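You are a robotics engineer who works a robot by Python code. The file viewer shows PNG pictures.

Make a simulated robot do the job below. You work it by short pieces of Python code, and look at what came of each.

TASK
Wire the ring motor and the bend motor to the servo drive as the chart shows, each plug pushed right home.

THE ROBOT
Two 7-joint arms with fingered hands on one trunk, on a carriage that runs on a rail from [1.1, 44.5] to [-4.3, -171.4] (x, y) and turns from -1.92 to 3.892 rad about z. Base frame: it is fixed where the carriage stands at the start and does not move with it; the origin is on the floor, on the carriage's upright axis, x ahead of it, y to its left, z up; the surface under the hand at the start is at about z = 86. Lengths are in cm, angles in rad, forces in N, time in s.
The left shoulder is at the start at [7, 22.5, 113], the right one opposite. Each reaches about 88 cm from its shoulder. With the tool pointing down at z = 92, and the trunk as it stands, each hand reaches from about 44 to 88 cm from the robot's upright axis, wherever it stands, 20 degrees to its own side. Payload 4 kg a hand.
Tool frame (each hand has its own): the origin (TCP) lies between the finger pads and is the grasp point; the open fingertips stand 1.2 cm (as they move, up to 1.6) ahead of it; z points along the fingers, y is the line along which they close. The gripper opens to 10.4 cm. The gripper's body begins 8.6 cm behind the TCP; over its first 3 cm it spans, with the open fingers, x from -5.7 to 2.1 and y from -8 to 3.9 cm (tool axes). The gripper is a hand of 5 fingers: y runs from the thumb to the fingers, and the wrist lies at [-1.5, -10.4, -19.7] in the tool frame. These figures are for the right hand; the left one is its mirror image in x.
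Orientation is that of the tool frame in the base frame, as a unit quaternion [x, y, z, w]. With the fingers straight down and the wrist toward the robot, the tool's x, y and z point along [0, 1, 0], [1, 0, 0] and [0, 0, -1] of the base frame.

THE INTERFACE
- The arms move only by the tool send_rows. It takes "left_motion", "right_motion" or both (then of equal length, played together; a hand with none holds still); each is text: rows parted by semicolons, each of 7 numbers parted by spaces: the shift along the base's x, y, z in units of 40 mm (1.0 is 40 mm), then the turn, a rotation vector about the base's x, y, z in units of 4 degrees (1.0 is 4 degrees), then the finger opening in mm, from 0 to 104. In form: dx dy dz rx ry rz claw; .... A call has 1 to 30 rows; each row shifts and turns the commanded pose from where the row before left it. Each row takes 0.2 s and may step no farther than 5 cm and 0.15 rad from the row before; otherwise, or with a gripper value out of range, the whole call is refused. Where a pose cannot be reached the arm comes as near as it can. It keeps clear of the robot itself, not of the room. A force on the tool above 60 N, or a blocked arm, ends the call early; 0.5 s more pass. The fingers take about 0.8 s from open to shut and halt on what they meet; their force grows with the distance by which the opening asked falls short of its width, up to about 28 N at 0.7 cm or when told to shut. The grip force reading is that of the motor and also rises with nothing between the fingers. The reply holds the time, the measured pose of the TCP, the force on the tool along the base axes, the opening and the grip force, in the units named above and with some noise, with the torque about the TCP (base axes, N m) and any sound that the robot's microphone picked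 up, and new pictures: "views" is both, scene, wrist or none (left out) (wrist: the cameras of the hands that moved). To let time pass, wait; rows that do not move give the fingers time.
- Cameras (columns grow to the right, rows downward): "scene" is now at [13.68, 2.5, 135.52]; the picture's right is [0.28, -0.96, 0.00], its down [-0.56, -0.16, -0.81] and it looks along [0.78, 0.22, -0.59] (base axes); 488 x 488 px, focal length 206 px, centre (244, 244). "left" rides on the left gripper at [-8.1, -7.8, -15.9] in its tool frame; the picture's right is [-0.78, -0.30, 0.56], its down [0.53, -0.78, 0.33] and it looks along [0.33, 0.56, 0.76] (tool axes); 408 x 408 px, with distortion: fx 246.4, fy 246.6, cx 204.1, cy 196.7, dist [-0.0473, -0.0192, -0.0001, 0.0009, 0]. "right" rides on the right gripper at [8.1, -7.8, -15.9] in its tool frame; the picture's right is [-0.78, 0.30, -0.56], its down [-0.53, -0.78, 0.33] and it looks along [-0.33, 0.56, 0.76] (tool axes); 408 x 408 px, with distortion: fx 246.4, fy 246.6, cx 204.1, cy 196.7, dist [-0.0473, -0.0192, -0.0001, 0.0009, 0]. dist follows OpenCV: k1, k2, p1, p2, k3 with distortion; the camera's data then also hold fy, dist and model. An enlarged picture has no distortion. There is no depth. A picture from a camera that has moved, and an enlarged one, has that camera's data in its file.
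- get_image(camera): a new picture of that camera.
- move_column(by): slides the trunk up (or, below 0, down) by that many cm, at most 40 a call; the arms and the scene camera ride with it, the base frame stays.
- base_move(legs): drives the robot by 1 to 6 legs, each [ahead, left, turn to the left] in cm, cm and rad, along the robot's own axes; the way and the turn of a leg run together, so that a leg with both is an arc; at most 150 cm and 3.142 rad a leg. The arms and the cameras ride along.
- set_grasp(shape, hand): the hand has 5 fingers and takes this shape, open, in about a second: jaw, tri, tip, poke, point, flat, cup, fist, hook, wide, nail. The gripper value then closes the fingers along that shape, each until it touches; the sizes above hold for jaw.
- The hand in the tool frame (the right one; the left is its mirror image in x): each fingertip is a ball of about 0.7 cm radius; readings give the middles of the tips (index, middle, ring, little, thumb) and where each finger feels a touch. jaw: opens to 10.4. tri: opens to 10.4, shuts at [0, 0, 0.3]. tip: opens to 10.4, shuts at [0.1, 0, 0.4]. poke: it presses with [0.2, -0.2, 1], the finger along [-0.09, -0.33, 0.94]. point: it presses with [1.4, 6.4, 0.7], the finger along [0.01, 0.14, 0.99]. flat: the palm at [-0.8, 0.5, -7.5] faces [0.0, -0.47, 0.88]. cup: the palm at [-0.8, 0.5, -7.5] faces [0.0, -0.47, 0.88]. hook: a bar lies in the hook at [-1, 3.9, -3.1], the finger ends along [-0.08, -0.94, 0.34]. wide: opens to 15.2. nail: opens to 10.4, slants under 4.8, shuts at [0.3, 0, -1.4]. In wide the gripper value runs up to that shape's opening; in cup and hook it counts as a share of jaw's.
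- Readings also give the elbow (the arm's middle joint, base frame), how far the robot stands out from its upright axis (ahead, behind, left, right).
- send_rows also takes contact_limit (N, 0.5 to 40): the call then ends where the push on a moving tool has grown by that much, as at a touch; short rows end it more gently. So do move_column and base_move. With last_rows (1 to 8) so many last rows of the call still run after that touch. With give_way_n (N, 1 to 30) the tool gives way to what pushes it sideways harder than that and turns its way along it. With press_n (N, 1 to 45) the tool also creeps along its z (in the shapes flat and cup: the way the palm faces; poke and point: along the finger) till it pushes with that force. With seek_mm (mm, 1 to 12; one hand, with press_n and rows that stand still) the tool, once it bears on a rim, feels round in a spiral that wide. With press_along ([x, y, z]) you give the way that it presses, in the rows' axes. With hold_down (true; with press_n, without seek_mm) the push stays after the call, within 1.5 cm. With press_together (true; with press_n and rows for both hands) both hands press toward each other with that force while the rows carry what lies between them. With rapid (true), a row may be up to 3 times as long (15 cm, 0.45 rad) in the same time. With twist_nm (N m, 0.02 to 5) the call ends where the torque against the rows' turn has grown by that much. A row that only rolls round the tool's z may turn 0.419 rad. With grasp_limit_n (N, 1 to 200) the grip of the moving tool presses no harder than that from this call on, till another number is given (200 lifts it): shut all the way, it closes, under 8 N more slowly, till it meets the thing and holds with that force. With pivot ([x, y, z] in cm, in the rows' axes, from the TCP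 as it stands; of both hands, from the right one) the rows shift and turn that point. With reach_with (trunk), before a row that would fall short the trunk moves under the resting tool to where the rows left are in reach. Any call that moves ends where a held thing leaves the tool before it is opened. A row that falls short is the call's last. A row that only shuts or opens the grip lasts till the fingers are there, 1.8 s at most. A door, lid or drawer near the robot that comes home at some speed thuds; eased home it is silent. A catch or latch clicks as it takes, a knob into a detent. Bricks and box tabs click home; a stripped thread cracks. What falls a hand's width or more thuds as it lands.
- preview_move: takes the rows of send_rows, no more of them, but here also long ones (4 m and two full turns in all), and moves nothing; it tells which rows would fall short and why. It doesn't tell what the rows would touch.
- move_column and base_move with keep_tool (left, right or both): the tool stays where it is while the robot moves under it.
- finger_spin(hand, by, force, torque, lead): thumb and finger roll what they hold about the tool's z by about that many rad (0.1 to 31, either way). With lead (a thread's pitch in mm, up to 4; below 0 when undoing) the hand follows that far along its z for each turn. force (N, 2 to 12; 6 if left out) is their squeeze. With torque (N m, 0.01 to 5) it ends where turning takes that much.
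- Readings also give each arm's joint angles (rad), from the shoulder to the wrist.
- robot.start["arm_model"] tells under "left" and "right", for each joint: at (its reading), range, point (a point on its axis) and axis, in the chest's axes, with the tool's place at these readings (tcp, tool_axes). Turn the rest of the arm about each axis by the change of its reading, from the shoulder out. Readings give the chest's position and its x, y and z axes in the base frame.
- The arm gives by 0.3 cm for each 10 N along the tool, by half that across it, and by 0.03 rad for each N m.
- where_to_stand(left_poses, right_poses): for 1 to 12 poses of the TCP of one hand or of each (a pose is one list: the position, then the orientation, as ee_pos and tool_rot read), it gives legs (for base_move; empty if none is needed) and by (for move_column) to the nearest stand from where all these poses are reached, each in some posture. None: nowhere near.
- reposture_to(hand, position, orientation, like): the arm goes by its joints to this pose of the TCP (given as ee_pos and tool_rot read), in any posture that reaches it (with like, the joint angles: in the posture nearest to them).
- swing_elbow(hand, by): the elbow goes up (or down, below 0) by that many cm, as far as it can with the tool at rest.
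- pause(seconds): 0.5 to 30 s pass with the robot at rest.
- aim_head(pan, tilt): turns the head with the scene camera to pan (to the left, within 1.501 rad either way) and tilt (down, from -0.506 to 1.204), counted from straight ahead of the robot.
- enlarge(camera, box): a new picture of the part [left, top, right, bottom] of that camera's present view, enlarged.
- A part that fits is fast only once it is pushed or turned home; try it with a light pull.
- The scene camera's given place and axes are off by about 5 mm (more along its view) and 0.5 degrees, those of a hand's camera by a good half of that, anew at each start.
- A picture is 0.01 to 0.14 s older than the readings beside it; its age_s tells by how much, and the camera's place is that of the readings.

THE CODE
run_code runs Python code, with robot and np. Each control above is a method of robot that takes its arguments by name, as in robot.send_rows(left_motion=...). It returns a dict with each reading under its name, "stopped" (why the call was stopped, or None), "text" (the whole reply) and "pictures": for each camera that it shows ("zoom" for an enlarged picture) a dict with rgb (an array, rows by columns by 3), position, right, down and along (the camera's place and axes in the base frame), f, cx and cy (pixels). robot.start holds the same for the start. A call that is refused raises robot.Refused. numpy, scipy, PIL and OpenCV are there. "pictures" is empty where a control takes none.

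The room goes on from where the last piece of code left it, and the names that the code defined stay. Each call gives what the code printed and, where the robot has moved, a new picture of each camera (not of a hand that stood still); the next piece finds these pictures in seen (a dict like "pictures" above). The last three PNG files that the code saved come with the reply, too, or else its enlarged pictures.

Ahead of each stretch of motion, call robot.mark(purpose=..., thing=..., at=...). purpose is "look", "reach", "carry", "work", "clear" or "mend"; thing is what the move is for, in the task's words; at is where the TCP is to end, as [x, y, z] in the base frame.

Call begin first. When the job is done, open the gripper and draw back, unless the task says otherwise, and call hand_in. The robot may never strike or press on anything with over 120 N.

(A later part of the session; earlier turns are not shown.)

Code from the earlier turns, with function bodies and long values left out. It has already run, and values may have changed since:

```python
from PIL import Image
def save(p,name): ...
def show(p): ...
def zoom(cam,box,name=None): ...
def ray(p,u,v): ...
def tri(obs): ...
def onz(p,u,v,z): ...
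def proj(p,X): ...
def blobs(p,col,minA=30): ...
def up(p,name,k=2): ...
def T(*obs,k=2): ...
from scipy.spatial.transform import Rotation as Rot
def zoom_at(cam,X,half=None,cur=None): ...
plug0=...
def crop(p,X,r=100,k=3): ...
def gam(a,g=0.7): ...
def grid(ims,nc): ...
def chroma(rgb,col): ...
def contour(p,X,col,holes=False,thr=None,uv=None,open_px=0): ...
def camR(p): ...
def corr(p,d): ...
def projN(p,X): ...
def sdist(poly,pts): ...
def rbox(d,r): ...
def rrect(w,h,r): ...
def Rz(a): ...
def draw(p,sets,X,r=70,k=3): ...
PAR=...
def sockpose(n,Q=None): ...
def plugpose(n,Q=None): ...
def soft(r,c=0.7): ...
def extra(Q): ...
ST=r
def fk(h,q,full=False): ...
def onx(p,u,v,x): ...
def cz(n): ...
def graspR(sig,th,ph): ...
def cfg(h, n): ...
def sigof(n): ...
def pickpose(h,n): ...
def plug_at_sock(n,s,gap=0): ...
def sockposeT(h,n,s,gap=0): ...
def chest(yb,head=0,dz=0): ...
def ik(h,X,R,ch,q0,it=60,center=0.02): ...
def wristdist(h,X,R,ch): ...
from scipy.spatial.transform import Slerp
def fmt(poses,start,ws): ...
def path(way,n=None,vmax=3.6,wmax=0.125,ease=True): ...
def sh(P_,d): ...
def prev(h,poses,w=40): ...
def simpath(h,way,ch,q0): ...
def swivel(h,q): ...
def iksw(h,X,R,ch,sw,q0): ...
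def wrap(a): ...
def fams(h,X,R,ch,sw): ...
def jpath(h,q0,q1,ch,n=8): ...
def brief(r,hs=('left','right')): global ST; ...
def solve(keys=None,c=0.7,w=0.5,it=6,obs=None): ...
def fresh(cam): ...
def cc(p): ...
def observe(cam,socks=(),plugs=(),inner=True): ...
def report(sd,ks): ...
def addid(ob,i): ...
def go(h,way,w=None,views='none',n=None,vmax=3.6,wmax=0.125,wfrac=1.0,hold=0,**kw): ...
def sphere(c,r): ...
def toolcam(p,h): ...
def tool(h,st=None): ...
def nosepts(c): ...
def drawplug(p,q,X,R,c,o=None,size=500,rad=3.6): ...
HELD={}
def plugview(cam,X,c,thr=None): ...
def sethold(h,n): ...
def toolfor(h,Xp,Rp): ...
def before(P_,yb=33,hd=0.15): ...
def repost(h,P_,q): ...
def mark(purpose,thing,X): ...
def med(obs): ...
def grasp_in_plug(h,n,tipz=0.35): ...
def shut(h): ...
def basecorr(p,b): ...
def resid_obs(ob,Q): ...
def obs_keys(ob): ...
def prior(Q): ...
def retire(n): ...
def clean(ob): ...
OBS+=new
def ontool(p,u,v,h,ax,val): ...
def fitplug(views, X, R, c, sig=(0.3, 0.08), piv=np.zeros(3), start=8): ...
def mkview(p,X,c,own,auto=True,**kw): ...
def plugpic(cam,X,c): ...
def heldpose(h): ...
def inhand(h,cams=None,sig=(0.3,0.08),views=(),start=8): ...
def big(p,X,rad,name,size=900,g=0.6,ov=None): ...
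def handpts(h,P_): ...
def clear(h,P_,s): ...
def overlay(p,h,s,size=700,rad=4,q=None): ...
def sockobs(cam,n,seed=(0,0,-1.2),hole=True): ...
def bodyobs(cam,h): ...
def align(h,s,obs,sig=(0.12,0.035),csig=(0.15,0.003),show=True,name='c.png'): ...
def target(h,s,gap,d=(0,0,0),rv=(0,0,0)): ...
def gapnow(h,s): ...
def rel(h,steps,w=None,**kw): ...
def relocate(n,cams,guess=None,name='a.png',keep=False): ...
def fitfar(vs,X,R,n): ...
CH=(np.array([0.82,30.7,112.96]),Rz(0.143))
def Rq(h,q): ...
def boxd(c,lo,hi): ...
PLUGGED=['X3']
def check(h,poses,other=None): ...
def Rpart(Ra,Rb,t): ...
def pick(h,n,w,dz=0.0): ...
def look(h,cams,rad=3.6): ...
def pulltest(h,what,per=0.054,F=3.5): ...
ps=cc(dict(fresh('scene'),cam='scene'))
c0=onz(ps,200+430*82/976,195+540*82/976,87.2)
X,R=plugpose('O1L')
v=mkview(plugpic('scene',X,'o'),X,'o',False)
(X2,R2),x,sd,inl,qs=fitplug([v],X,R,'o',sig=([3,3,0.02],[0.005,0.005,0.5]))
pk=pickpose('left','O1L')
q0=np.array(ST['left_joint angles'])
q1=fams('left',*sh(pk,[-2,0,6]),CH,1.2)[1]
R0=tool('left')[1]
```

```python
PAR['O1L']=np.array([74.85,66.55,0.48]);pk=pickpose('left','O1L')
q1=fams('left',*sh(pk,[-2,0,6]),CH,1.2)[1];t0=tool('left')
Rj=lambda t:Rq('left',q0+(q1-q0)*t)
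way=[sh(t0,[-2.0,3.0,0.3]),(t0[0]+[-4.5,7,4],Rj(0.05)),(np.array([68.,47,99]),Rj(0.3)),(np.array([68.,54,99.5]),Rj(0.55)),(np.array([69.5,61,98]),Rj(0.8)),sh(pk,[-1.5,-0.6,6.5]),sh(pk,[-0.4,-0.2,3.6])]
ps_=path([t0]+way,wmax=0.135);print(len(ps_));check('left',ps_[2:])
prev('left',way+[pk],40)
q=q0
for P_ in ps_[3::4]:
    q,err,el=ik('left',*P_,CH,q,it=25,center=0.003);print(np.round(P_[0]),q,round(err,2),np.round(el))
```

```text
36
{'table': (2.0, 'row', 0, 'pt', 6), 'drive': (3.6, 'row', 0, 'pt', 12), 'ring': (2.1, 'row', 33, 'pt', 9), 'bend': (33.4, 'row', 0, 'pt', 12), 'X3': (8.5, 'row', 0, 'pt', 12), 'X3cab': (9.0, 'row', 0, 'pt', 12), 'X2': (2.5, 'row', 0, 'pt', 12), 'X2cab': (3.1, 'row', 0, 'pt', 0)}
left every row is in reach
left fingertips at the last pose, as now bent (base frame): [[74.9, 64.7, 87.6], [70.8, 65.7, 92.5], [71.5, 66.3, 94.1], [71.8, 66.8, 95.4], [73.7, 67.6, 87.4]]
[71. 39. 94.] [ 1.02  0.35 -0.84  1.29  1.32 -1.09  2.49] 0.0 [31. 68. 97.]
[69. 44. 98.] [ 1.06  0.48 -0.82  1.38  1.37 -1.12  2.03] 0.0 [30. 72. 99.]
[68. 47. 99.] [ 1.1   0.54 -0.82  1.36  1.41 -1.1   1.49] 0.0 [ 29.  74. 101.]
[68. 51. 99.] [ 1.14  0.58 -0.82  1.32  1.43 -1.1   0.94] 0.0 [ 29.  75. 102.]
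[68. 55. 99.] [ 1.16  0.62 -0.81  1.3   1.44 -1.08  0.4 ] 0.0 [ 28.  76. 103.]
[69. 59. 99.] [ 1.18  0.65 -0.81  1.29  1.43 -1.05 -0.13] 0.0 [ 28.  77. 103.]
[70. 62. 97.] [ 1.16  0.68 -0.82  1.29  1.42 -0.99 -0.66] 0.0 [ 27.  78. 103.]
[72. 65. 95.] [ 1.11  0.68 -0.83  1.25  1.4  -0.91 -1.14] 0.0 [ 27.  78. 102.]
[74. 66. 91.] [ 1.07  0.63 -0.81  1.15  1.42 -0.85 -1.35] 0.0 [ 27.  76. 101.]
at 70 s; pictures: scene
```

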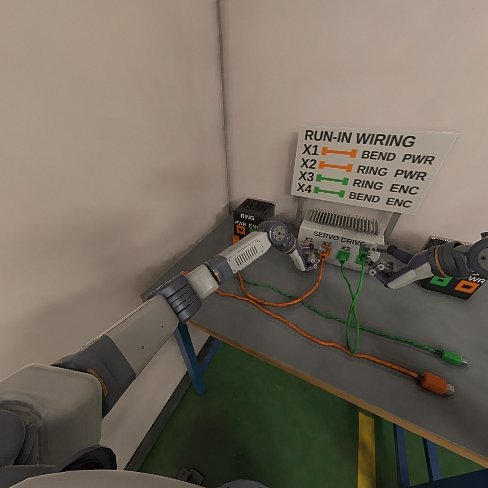

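```python
def release(h,what,w,X):
    mark('clear','let go of '+what,X);f=ST[h+'_mean force'][0]
    return rel(h,[(f*0.05,0,0),(0,0,0)],w=w)
release('left','the orange plug in X2',38,way[0][0])
mark('reach','left plug of the far orange cable',pk[0])
r=go('left',way[:5],wmax=0.138)
relocate('O1L',['left','scene'])
fresh('scene');up(zoom('scene',[170,190,420,440]),'b.png')
```

```text
t 71.3 stopped: None | robot [0.69, 30.61, 0.143] chest [0.76, 30.74, 112.97] out [74.5, 50.0, 37.5, 223.1]
  left pos [74.37, 33.3, 91.05] F [0.2, 0.6, 0.1] T [0.03, 0.0, -0.01] w 4.01 grip 0.0 q [1.08, 0.148, -0.881, 1.012, 1.304, -1.019, 2.522] elbow [34.39, 61.71, 98.06]
    tips [-0.01, 2.74, 0.37] [0.1, -2.83, 0.33]
  * right_touch [[0.12, 0.82, 0.37], None, None, None, [0.04, -1.12, 0.5]]
  * left joints allow a turn about the tool's z of [2.094, -0.698]
t 77.4 stopped: None | robot [0.69, 30.62, 0.143] chest [0.77, 30.55, 112.99] out [76.6, 50.0, 50.5, 223.1]
  left pos [69.6, 60.81, 98.32] F [0.3, -0.4, 0.1] T [-0.02, 0.0, 0.02] w 4.02 grip 0.0 q [1.18, 0.677, -0.841, 1.285, 1.447, -0.998, -0.452] elbow [27.39, 77.44, 103.6]
    tips [-0.01, 2.63, 0.42] [-0.03, -2.66, 0.31]
  * right_touch [[0.01, 0.83, 0.43], None, None, None, [0.22, -1.13, 0.43]]
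  * left joints allow a turn about the tool's z of [1.047, -2.967]
  rows 28 err [ 0.18 -0.23  0.34] [0.002, 0.001, 0.001]
O1L [70.68 64.03  0.77] sd [0.11 0.11] 3.0678078443219015 inl 0.03 slack [-0.  0.  0.  0.]
at 77 s; pictures: scene, left, a.png, b.png
```

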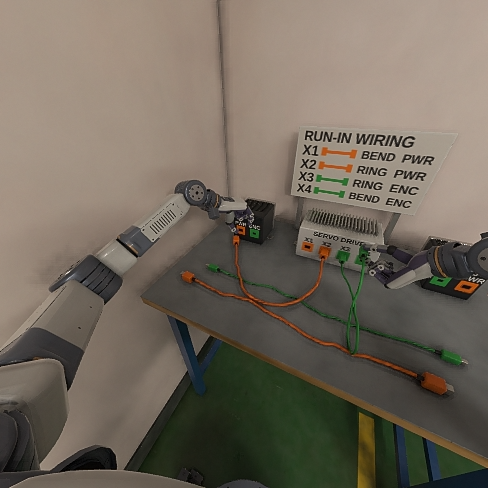

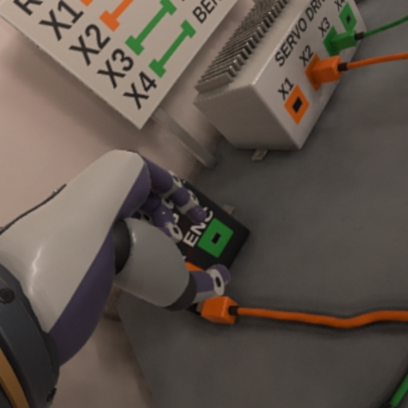

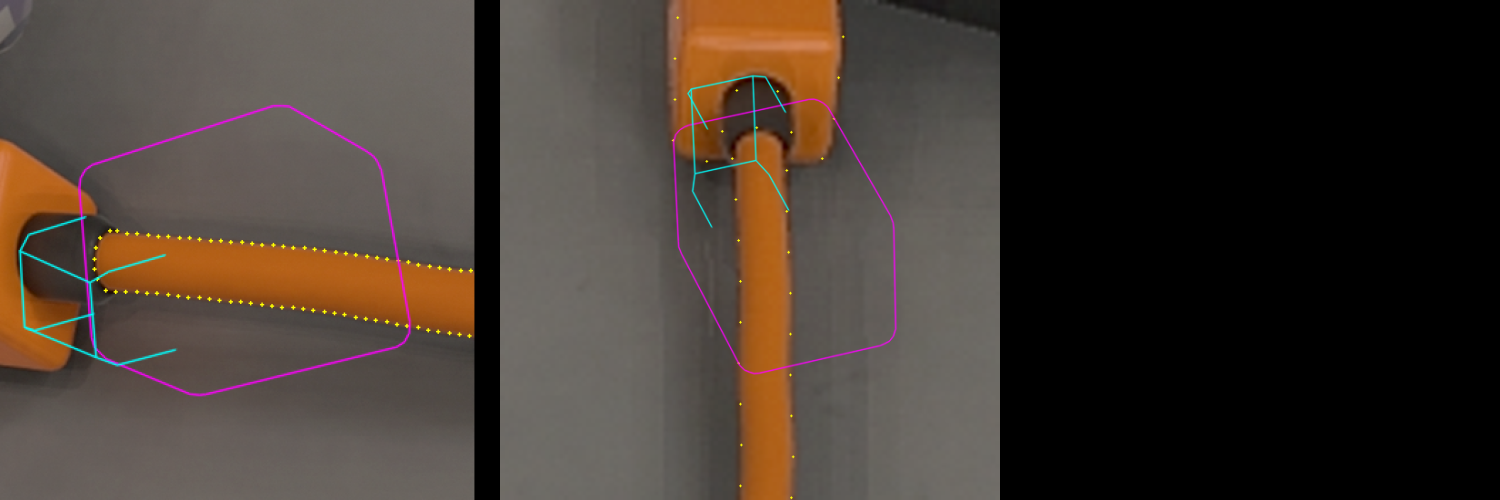

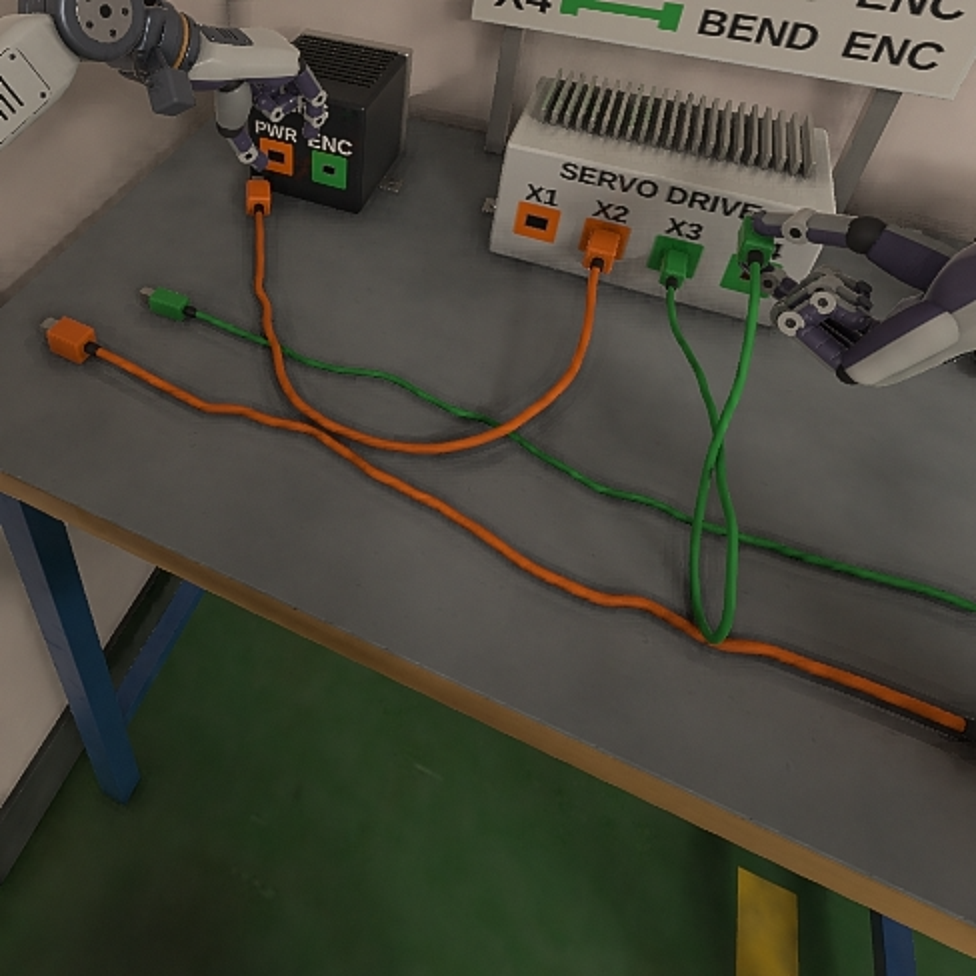

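```python
def refine(n,cams,guess=None,name='a.png',open_px=0):
    if guess is not None: PAR[n]=np.array(guess,float)
    c=n[0].lower();X,R=plugpose(n);vs=[]
    for cam in cams:
        p=plugpic(cam,X,c);v=mkview(p,X,c,False,auto=False);v['slack']=0.1
        k=int(p['f']/np.linalg.norm(X-p['position'])*0.9) if open_px else 0
        v['o']=clean(('plug',0,0,p,contour(p,X,c,uv=proj(v['q'],X),open_px=0)))[4]
        v['o']=v['o'][np.linalg.norm(v['o']-proj(v['q'],X),axis=1)<2.8*p['f']/np.linalg.norm(X-p['position'])];vs.append(v)
    for k in range(2):
        X,R=plugpose(n);(X2,R2),x,sd,inl,qs=fitplug(vs,X,R,c,sig=([1,1,0.02],[0.005,0.005,0.3]))
        PAR[n]=np.array([X2[0],X2[1],np.arctan2(R2[1,0],R2[0,0])])
    print(n,PAR[n],'sd',sd[:2],np.rad2deg(sd[5]),'inl %.2f'%inl,'slack',x[6:])
    Image.fromarray(grid([drawplug(v['p'],q,X2,R2,c,v['o']) for v,q in zip(vs,qs)],3)).save(name)
refine('O1L',['left','scene'],guess=[74.85,66.55,0.48])
new,ims=observe('left',['RE','X1']);print(med(new));n2,i2=observe('scene',['RE','X1']);print(med(n2));Image.fromarray(grid(ims+i2,4)).save('b.png')
```

```text
O1L [74.88 66.54  0.51] sd [0.11 0.07] 1.0295385882290362 inl 0.34 slack [ 0.04  0.   -0.04  0.03]
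[1.22, 1.52]
[0.41, 0.34]
at 77 s; pictures: a.png, b.png
```

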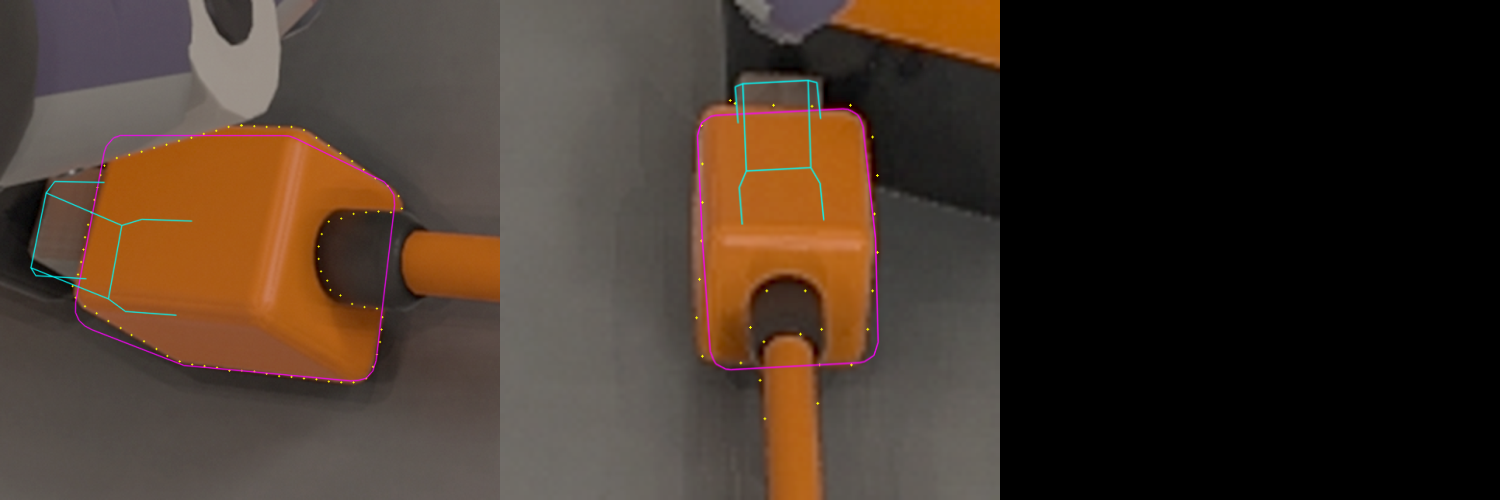

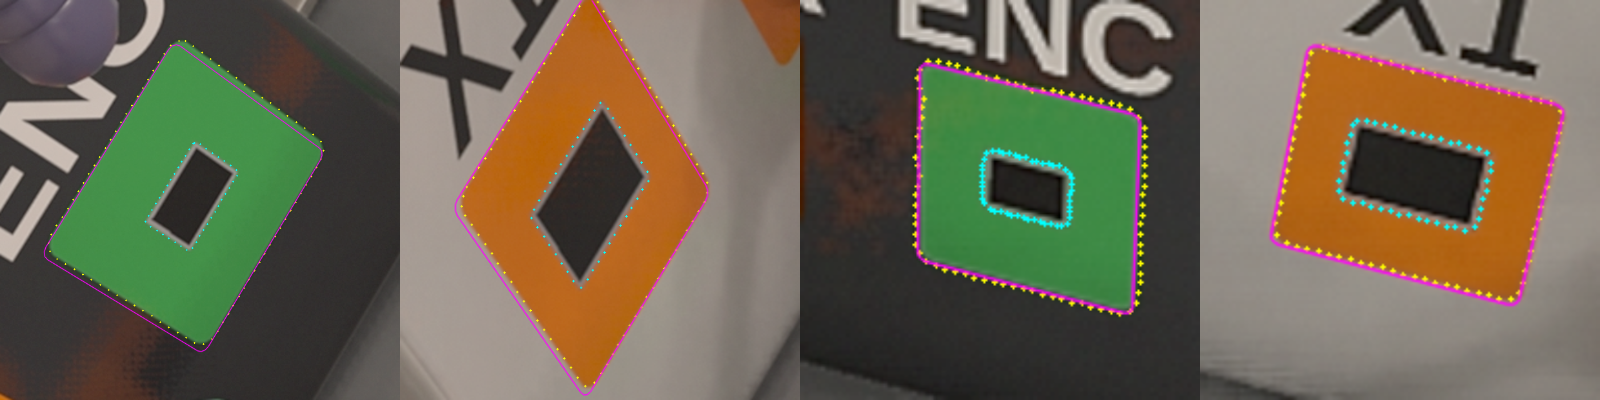

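```python
OBS+=[clean(o) for o in new+n2];keep=PAR['O1L'].copy();sd=solve([k for k in PAR if k not in plug0],it=5);report(sd,['cam_left','drive','ring','tz'])
PAR['O1L'][2]=0.47;pk=pickpose('left','O1L')
way=[sh(pk,[-1.5,-0.7,6.5]),sh(pk,[-0.3,-0.15,3.2])];check('left',path([tool('left')]+way)+[pk])
r=go('left',way,w=40)
refine('O1L',['left','scene'])
```

```text
cam_left [0.182, 0.07, 0.036, 0.002, -0.0, 0.002] +- [0.052, 0.051, 0.053, 0.002, 0.001, 0.001]
drive [76.758, 29.71, -0.025, 90.958, 6.002] +- [0.024, 0.013, 0.001, 0.051, 0.005]
ring [77.554, 62.687, -0.023, 90.973, 6.001] +- [0.024, 0.019, 0.002, 0.052, 0.009]
tz [85.98] +- [0.051]
{'table': (0.2, 'row', 9, 'pt', 12), 'drive': (16.8, 'row', 0, 'pt', 2), 'ring': (1.7, 'row', 9, 'pt', 9), 'bend': (56.0, 'row', 0, 'pt', 2), 'X3': (32.3, 'row', 0, 'pt', 1), 'X3cab': (32.8, 'row', 0, 'pt', 1), 'X2': (26.2, 'row', 0, 'pt', 1), 'X2cab': (27.1, 'row', 0, 'pt', 1)}
t 79.7 stopped: None | robot [0.69, 30.62, 0.143] chest [0.75, 30.56, 112.99] out [79.4, 50.0, 49.4, 223.1]
  left pos [73.72, 66.26, 90.74] F [0.5, 0.0, -0.3] T [-0.02, 0.03, 0.0] w 4.09 grip 0.0 q [1.077, 0.639, -0.843, 1.133, 1.468, -0.834, -1.375] elbow [26.9, 76.28, 100.89]
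    tips [0.07, 2.69, 0.42] [-0.03, -2.66, 0.31]
  * right_touch [[0.1, 0.76, 0.43], None, None, None, [0.17, -1.06, 0.44]]
  * left joints allow a turn about the tool's z of [2.094, -2.443]
  rows 9 err [-0.26 -0.01 -0.02] [-0.003, 0.004, -0.002]
O1L [74.81 66.58  0.5 ] sd [0.11 0.08] 1.1056288585687317 inl 0.36 slack [ 0.13 -0.01 -0.03  0.04]
at 81 s; pictures: scene, left, a.png
```

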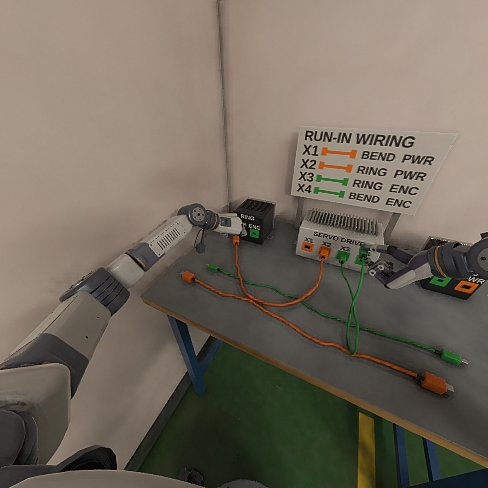

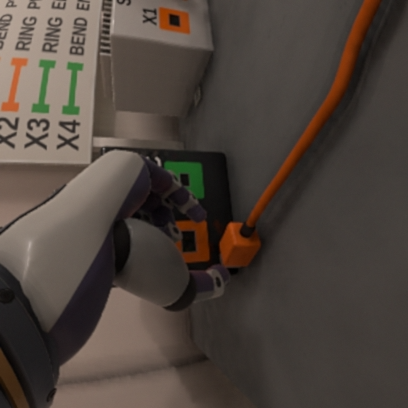

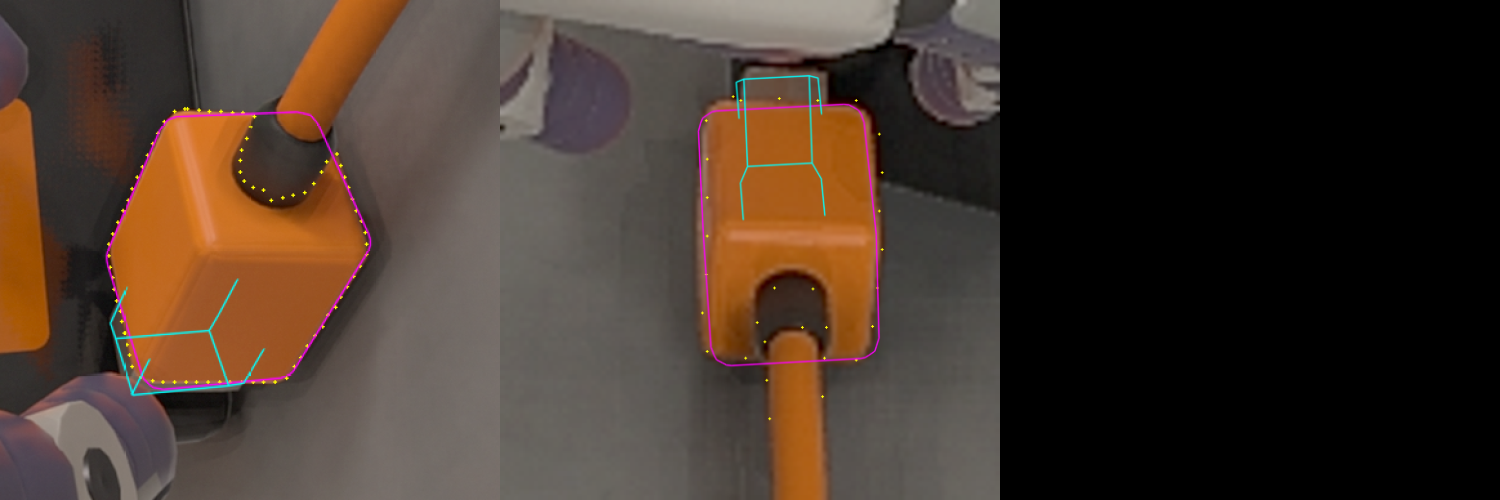

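```python
PAR['O1L'][2]=0.48
if pick('left','O1L',39,dz=0.12):
    ims=inhand('left');print(HELD['left']);Image.fromarray(grid(ims,1)).save('a.png')
```

```text
t 84.6 stopped: None | robot [0.69, 30.62, 0.143] chest [0.78, 30.56, 112.99] out [79.9, 50.0, 48.5, 223.1]
  left pos [74.24, 66.27, 87.57] F [-0.5, 0.4, -1.1] T [0.0, 0.02, 0.01] w 4.09 grip 0.1 q [1.037, 0.611, -0.836, 1.08, 1.471, -0.785, -1.438] elbow [27.06, 75.74, 99.47]
    tips [0.07, 2.69, 0.42] [-0.03, -2.66, 0.31]
  * right_touch [[0.05, 0.81, 0.44], None, None, None, [0.23, -1.07, 0.47]]
  * left joints allow a turn about the tool's z of [1.92, -1.92]
  rows 4 err [-0.03  0.08 -0.16] [0.001, -0.002, -0.003]
t 86.6 stopped: None | robot [0.69, 30.62, 0.143] chest [0.77, 30.56, 112.99] out [79.7, 50.0, 48.5, 223.1]
  left pos [74.24, 66.28, 87.59] F [0.0, -0.4, -0.4] T [0.0, 0.0, -0.02] w 1.87 grip 28.3 q [1.037, 0.611, -0.836, 1.082, 1.471, -0.785, -1.436] elbow [27.06, 75.74, 99.47]
    tips [-0.03, 1.58, 0.25] [0.05, -1.61, 0.22]
  * left_mean force [-0.1, -0.11, 0.13]
  * left_touch [[-0.02, 1.32, 0.32], None, None, None, [-0.02, -1.17, 0.27]]
  * right_mean force [0.26, -0.01, -0.24]
  * right_touch [[0.11, 0.87, 0.52], None, None, None, [0.17, -1.03, 0.38]]
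  * left joints allow a turn about the tool's z of [1.92, -1.92]
 in hand: shift [-0.1   0.19 -0.1 ] turn deg [-1.92 -1.1  -0.78] sd [0.12 0.09 0.05] [1.78 0.98 1.81] inl 0.57 slack [-0. -0.]
('O1L', array([ 0.16, -0.15,  0.68]), array([[ 0.78, -0.01,  0.63],
       [-0.08, -0.99,  0.07],
       [ 0.62, -0.11, -0.77]]))
at 87 s; pictures: scene, left, a.png
```

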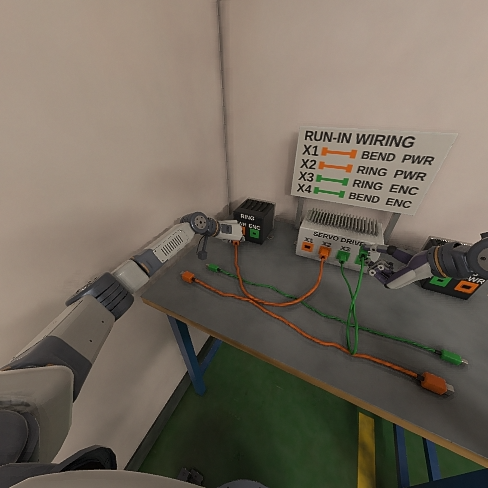

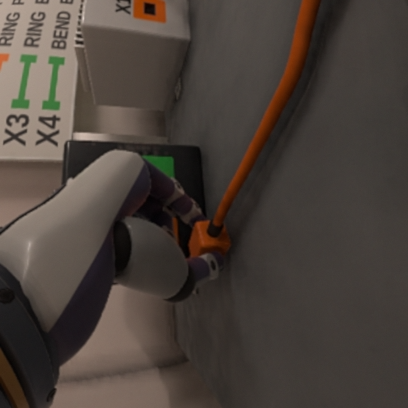

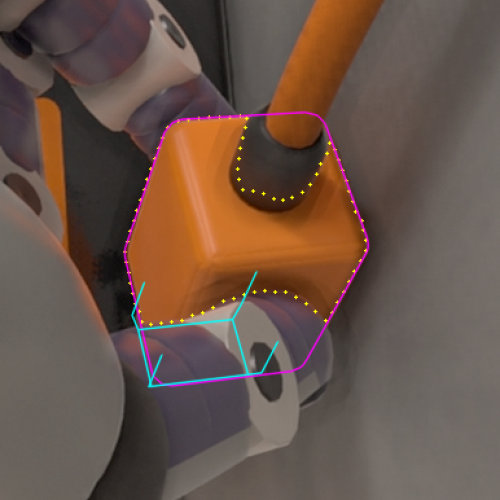

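```python
n,t,Rg=HELD['left'];HELD['left']=(n,t+np.array([-0.06,0.07,0.1]),Rg)
pre=target('left','RP',2.2);t0=tool('left')
way=[(t0[0]+[-1.8,-0.6,2.2],Rpart(t0[1],pre[1],0.05)),(pre[0]+[-2.6,0.2,1.3],Rpart(t0[1],pre[1],0.55)),sh(pre,[-2.2,0.05,0.1]),pre]
ps_=path([t0]+way);print(len(ps_));check('left',ps_[1:]+[target('left','RP',0)]);prev('left',way+[target('left','RP',0)],0)
mark('carry','left plug of the far orange cable to RING PWR',pre[0])
r=go('left',way,hold=1)
pl,f_l,pr,f_r,ps,f_s=look('left',['left','right','scene'])
```

```text
17
{'table': (1.6, 'row', 16, 'pt', 2), 'drive': (7.7, 'row', 16, 'pt', 15), 'ring': (0.6, 'row', 16, 'pt', 9), 'bend': (42.4, 'row', 16, 'pt', 15), 'X3': (20.2, 'row', 16, 'pt', 15), 'X3cab': (19.4, 'row', 16, 'pt', 15), 'X2': (15.1, 'row', 16, 'pt', 15), 'X2cab': (14.3, 'row', 16, 'pt', 15)}
left every row is in reach
left fingertips at the last pose, as now bent (base frame): [[75.6, 65.4, 89.5], [72.3, 60.3, 91.9], [73.2, 58.7, 92.2], [73.8, 57.5, 92.4], [75.7, 65.5, 92.7]]
t 94.4 stopped: None | robot [0.69, 30.61, 0.143] chest [0.81, 30.53, 112.95] out [78.4, 50.0, 37.8, 223.1]
  left pos [73.4, 65.39, 90.93] F [0.7, 0.1, -0.2] T [0.06, -0.02, 0.02] w 1.84 grip 27.9 q [1.41, 0.311, -1.58, 1.065, 0.639, -1.428, -1.543] elbow [35.78, 67.2, 107.96]
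    tips [-0.03, 1.58, 0.25] [0.05, -1.61, 0.22]
  * left_touch [[0.04, 1.28, 0.29], None, None, None, [0.05, -1.11, 0.31]]
  * right_touch [[0.06, 0.75, 0.36], None, None, None, [0.2, -1.14, 0.42]]
  * left joints allow a turn about the tool's z of [0.873, -3.665]
  rows 18 err [-0.01  0.21 -0.18] [-0.002, -0.003, -0.0]
at 97 s; pictures: scene, left, a.png, b.png, c.png
```

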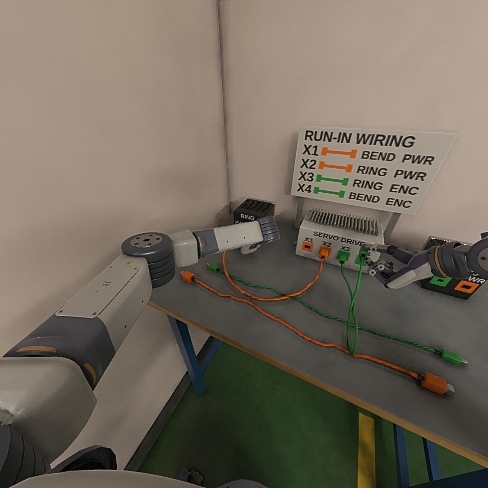

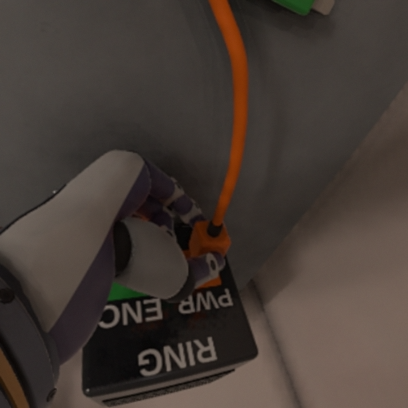

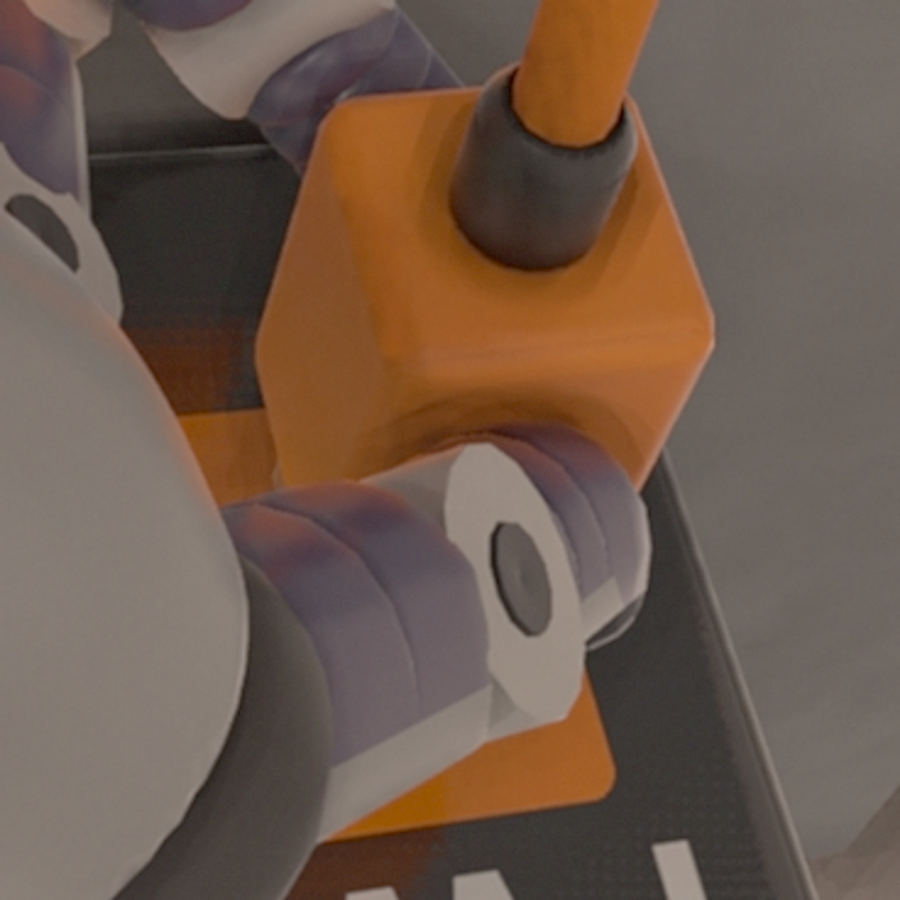

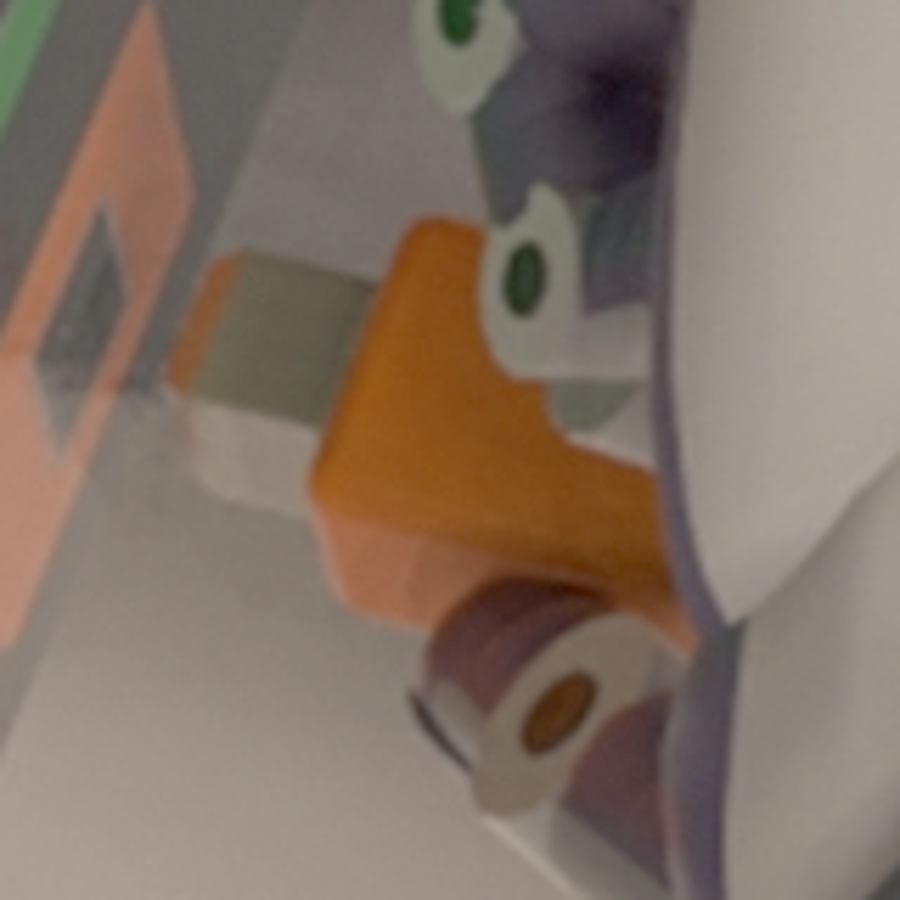

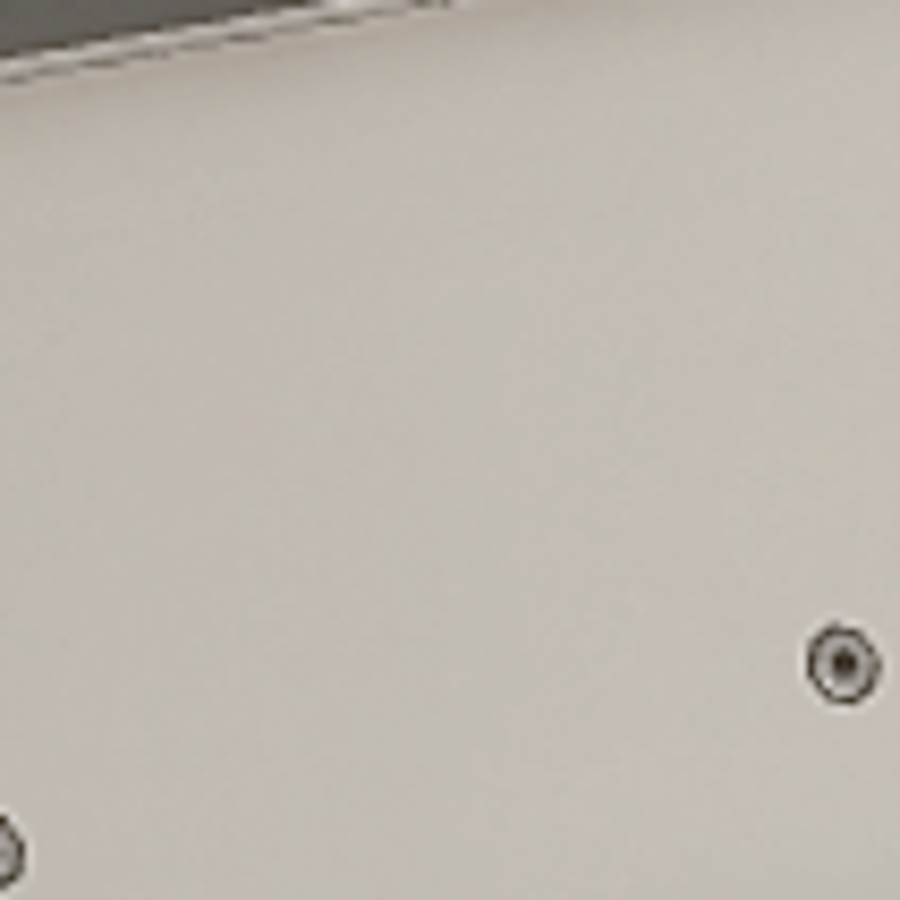

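```python
obs=[(pl,'body',None,f_l([(350,96),(410,91),(470,86),(325,115),(300,195),(275,280),(256,350),(262,410),(278,478),(640,115),(675,210),(705,300),(714,335),(700,372),(670,435),(642,490)]),True),
(pl,'sq','RP',f_l([(185,414),(260,409),(586,675),(600,725),(615,772),(598,799),(480,817),(340,837)]),True),
(pr,'body',None,f_r([(440,215),(470,222),(410,228),(385,275),(345,375),(308,478),(322,540),(340,595),(365,614),(420,627)]),True),
(pr,'nose',None,f_r([(370,279),(300,262),(245,250),(215,262),(190,320),(165,380),(180,425),(198,478),(220,497),(295,515)]),True),
(pr,'hole','RP',f_r([(105,192),(68,277),(30,362),(45,415),(62,468),(96,385),(130,300),(118,245)]),True),
(pr,'sq','RP',f_r([(110,85),(60,205),(5,330),(170,85),(193,195),(130,360),(70,505),(12,648)]),True)]
obs+=sockobs('left','RE',seed=(0,0,1.7),hole=False)
align('left','RP',obs)
t=tool('left');g=target('left','RP',2.2);print(g[0]-t[0],np.rad2deg(Rot.from_matrix(g[1]@t[1].T).as_rotvec()))
```

```text
nose tip in socket frame [-0.98  0.15  0.  ] +- [0.02 0.04 0.04] turn(deg, socket axes) [ 0.53 -1.05  0.94]
 in-hand change [0.02 0.06 0.1 ] [0.61 1.   0.8 ] {'left': [0.002, 0.044, -0.033, -0.002, -0.0, 0.0], 'right': [0.122, -0.002, 0.022, -0.002, 0.002, -0.0]}
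 hand offset (apparent - true) [-0.02  0.01 -0.08]
[-0.04 -0.1   0.07] [-0.51  1.06 -0.94]
at 101 s; pictures: c.png
```

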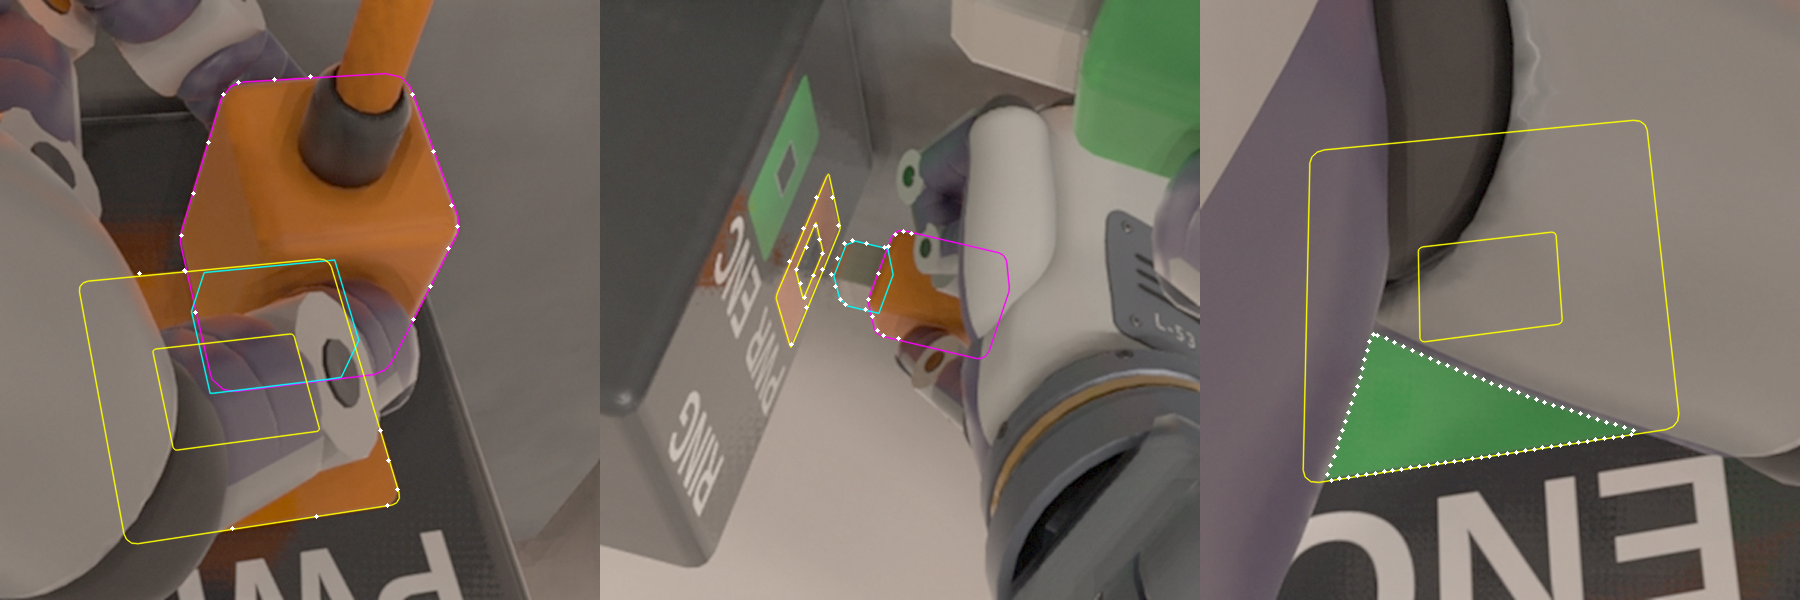

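```python
mark('work','push the orange plug into RING PWR',target('left','RP',0)[0])
r=go('left',[target('left','RP',1.6,d=(0,0.04,-0.03)),target('left','RP',0.35,d=(0,0.04,-0.03))],n=7,contact_limit=8,hold=2)
gapnow('left','RP')
pl,f_l,pr,f_r=look('left',['left','right'])
```

```text
t 103.4 stopped: None | robot [0.69, 30.62, 0.143] chest [0.67, 30.69, 112.99] out [79.9, 50.0, 37.5, 223.1]
  left pos [74.9, 65.26, 91.17] F [-5.3, -0.2, -0.9] T [0.03, -0.02, 0.03] w 1.88 grip 28.1 q [1.414, 0.262, -1.567, 0.955, 0.661, -1.382, -1.611] elbow [36.05, 65.46, 107.86]
    tips [-0.03, 1.58, 0.25] [-0.11, -1.64, 0.15]
  * left_mean force [-4.24, -0.17, 0.42]
  * left_touch [[-0.01, 1.26, 0.26], None, None, None, [0.06, -1.13, 0.28]]
  * right_mean force [0.41, -0.16, -0.55]
  * right_touch [[0.07, 0.81, 0.39], None, None, None, [0.17, -1.02, 0.41]]
  * left joints allow a turn about the tool's z of [0.698, -3.491]
  rows 9 err [-0.12 -0.04 -0.03] [0.0, -0.001, 0.003]
  nose tip (in, left, up) [ 0.73  0.01 -0.06]
at 105 s; pictures: scene, left, a.png, b.png
```

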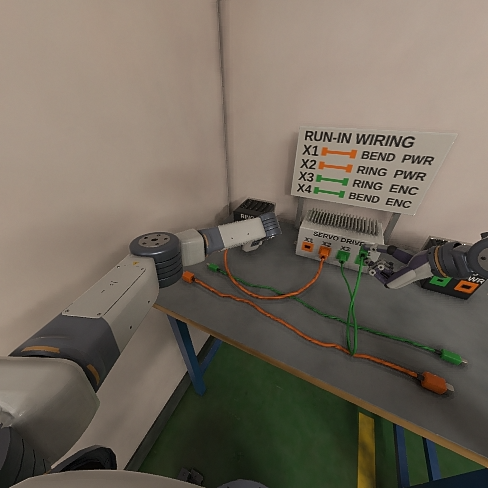

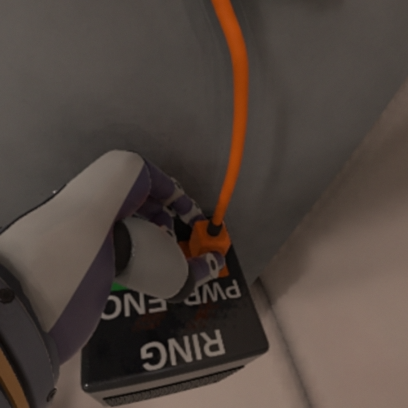

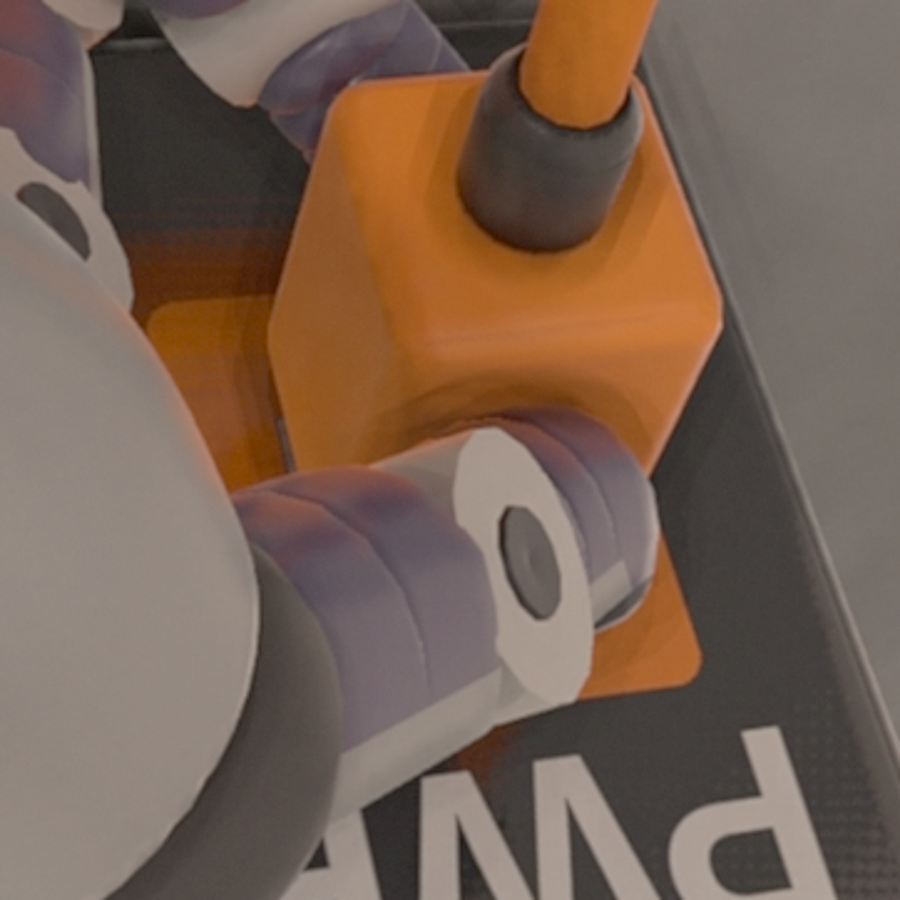

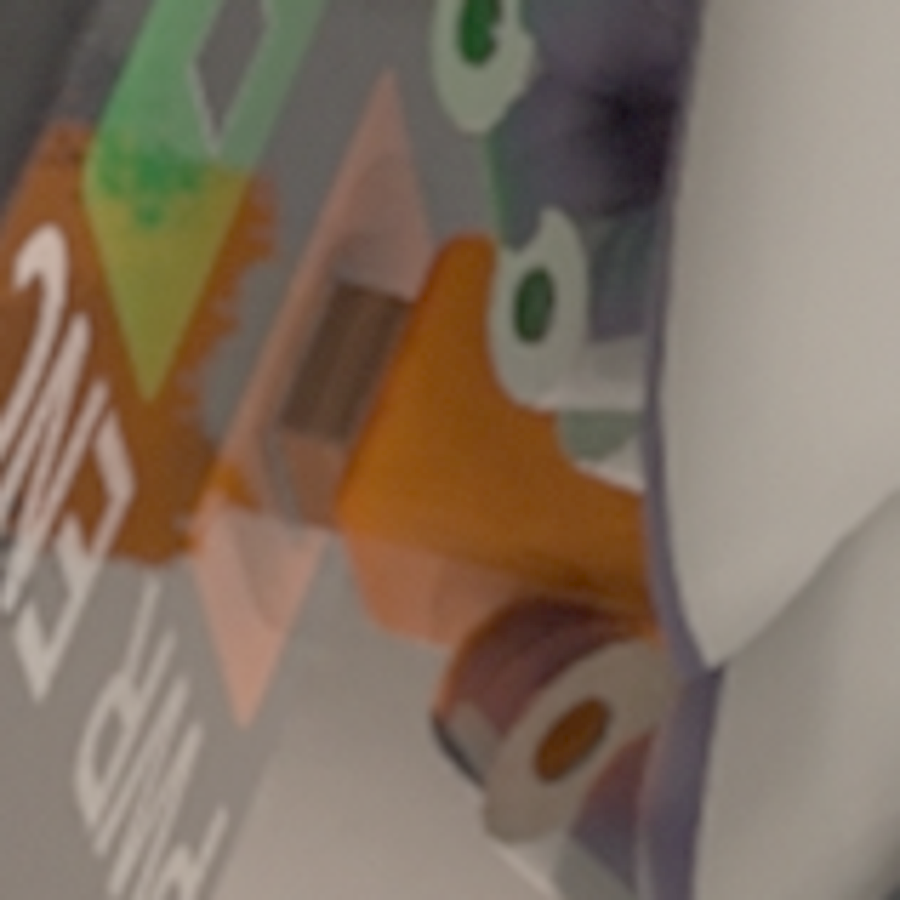

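```python
def pushhome(h,s,total=1.6):
    r=rel(h,[(total*0.16,0,0)]*4+[(total*0.12,0,0)]*3+[(0,0,0)]*2,contact_limit=24);gapnow(h,s);return r
r=pushhome('left','RP')
pr,f_r=look('left',['right'])
if 'snap' in str(r.get('heard','')) and 'left_mean force' in r:
    pulltest('left','the orange plug in RING PWR');gapnow('left','RP')
    X,R=heldpose('left');p=plugpic('right',X+R[:,0]*1.6,'o');big(p,X+R[:,0]*1.6,3.6,'b.png')
```

```text
t 109.2 stopped: None | robot [0.69, 30.62, 0.143] chest [0.37, 30.57, 113.15] out [80.6, 50.0, 37.5, 223.1]
  left pos [75.77, 65.15, 91.14] F [-23.0, -0.8, 0.0] T [0.14, 0.11, 0.01] w 1.97 grip 27.7 q [1.414, 0.206, -1.562, 0.843, 0.67, -1.351, -1.653] elbow [36.49, 63.72, 107.74]
    tips [-0.06, 1.72, 0.31] [-0.43, -1.53, 0.23]
  * left_mean force [-22.71, -0.97, -0.69]
  * left_touch [[-0.12, 1.26, 0.28], None, None, None, [-0.34, -1.05, 0.27]]
  * right_mean force [0.22, 0.04, -0.83]
  * right_touch [[0.04, 0.83, 0.4], None, None, None, [0.23, -1.15, 0.45]]
  * left joints allow a turn about the tool's z of [0.349, -3.316]
  * heard snap
  nose tip (in, left, up) [ 1.59 -0.03  0.04]
t 112.2 stopped: None | robot [0.69, 30.61, 0.143] chest [0.92, 30.56, 112.97] out [80.5, 49.9, 37.5, 223.1]
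  left pos [75.54, 65.26, 91.17] F [4.2, -0.6, 0.7] T [-0.01, -0.02, -0.01] w 1.81 grip 27.8 q [1.414, 0.25, -1.559, 0.927, 0.658, -1.367, -1.627] elbow [36.06, 65.13, 107.71]
    tips [-0.05, 1.71, 0.39] [-0.13, -1.53, 0.24]
  * left_mean force [4.87, -0.17, -0.31]
  * left_touch [[0.0, 1.25, 0.33], None, None, None, [-0.14, -1.11, 0.31]]
  * right_mean force [0.24, 0.15, -0.45]
  * right_touch [[0.17, 0.75, 0.42], None, None, None, [0.19, -1.11, 0.47]]
  * left joints allow a turn about the tool's z of [0.698, -3.491]
  nose tip (in, left, up) [ 1.37 -0.17  0.14]
at 113 s; pictures: scene, left, a.png, b.png
```

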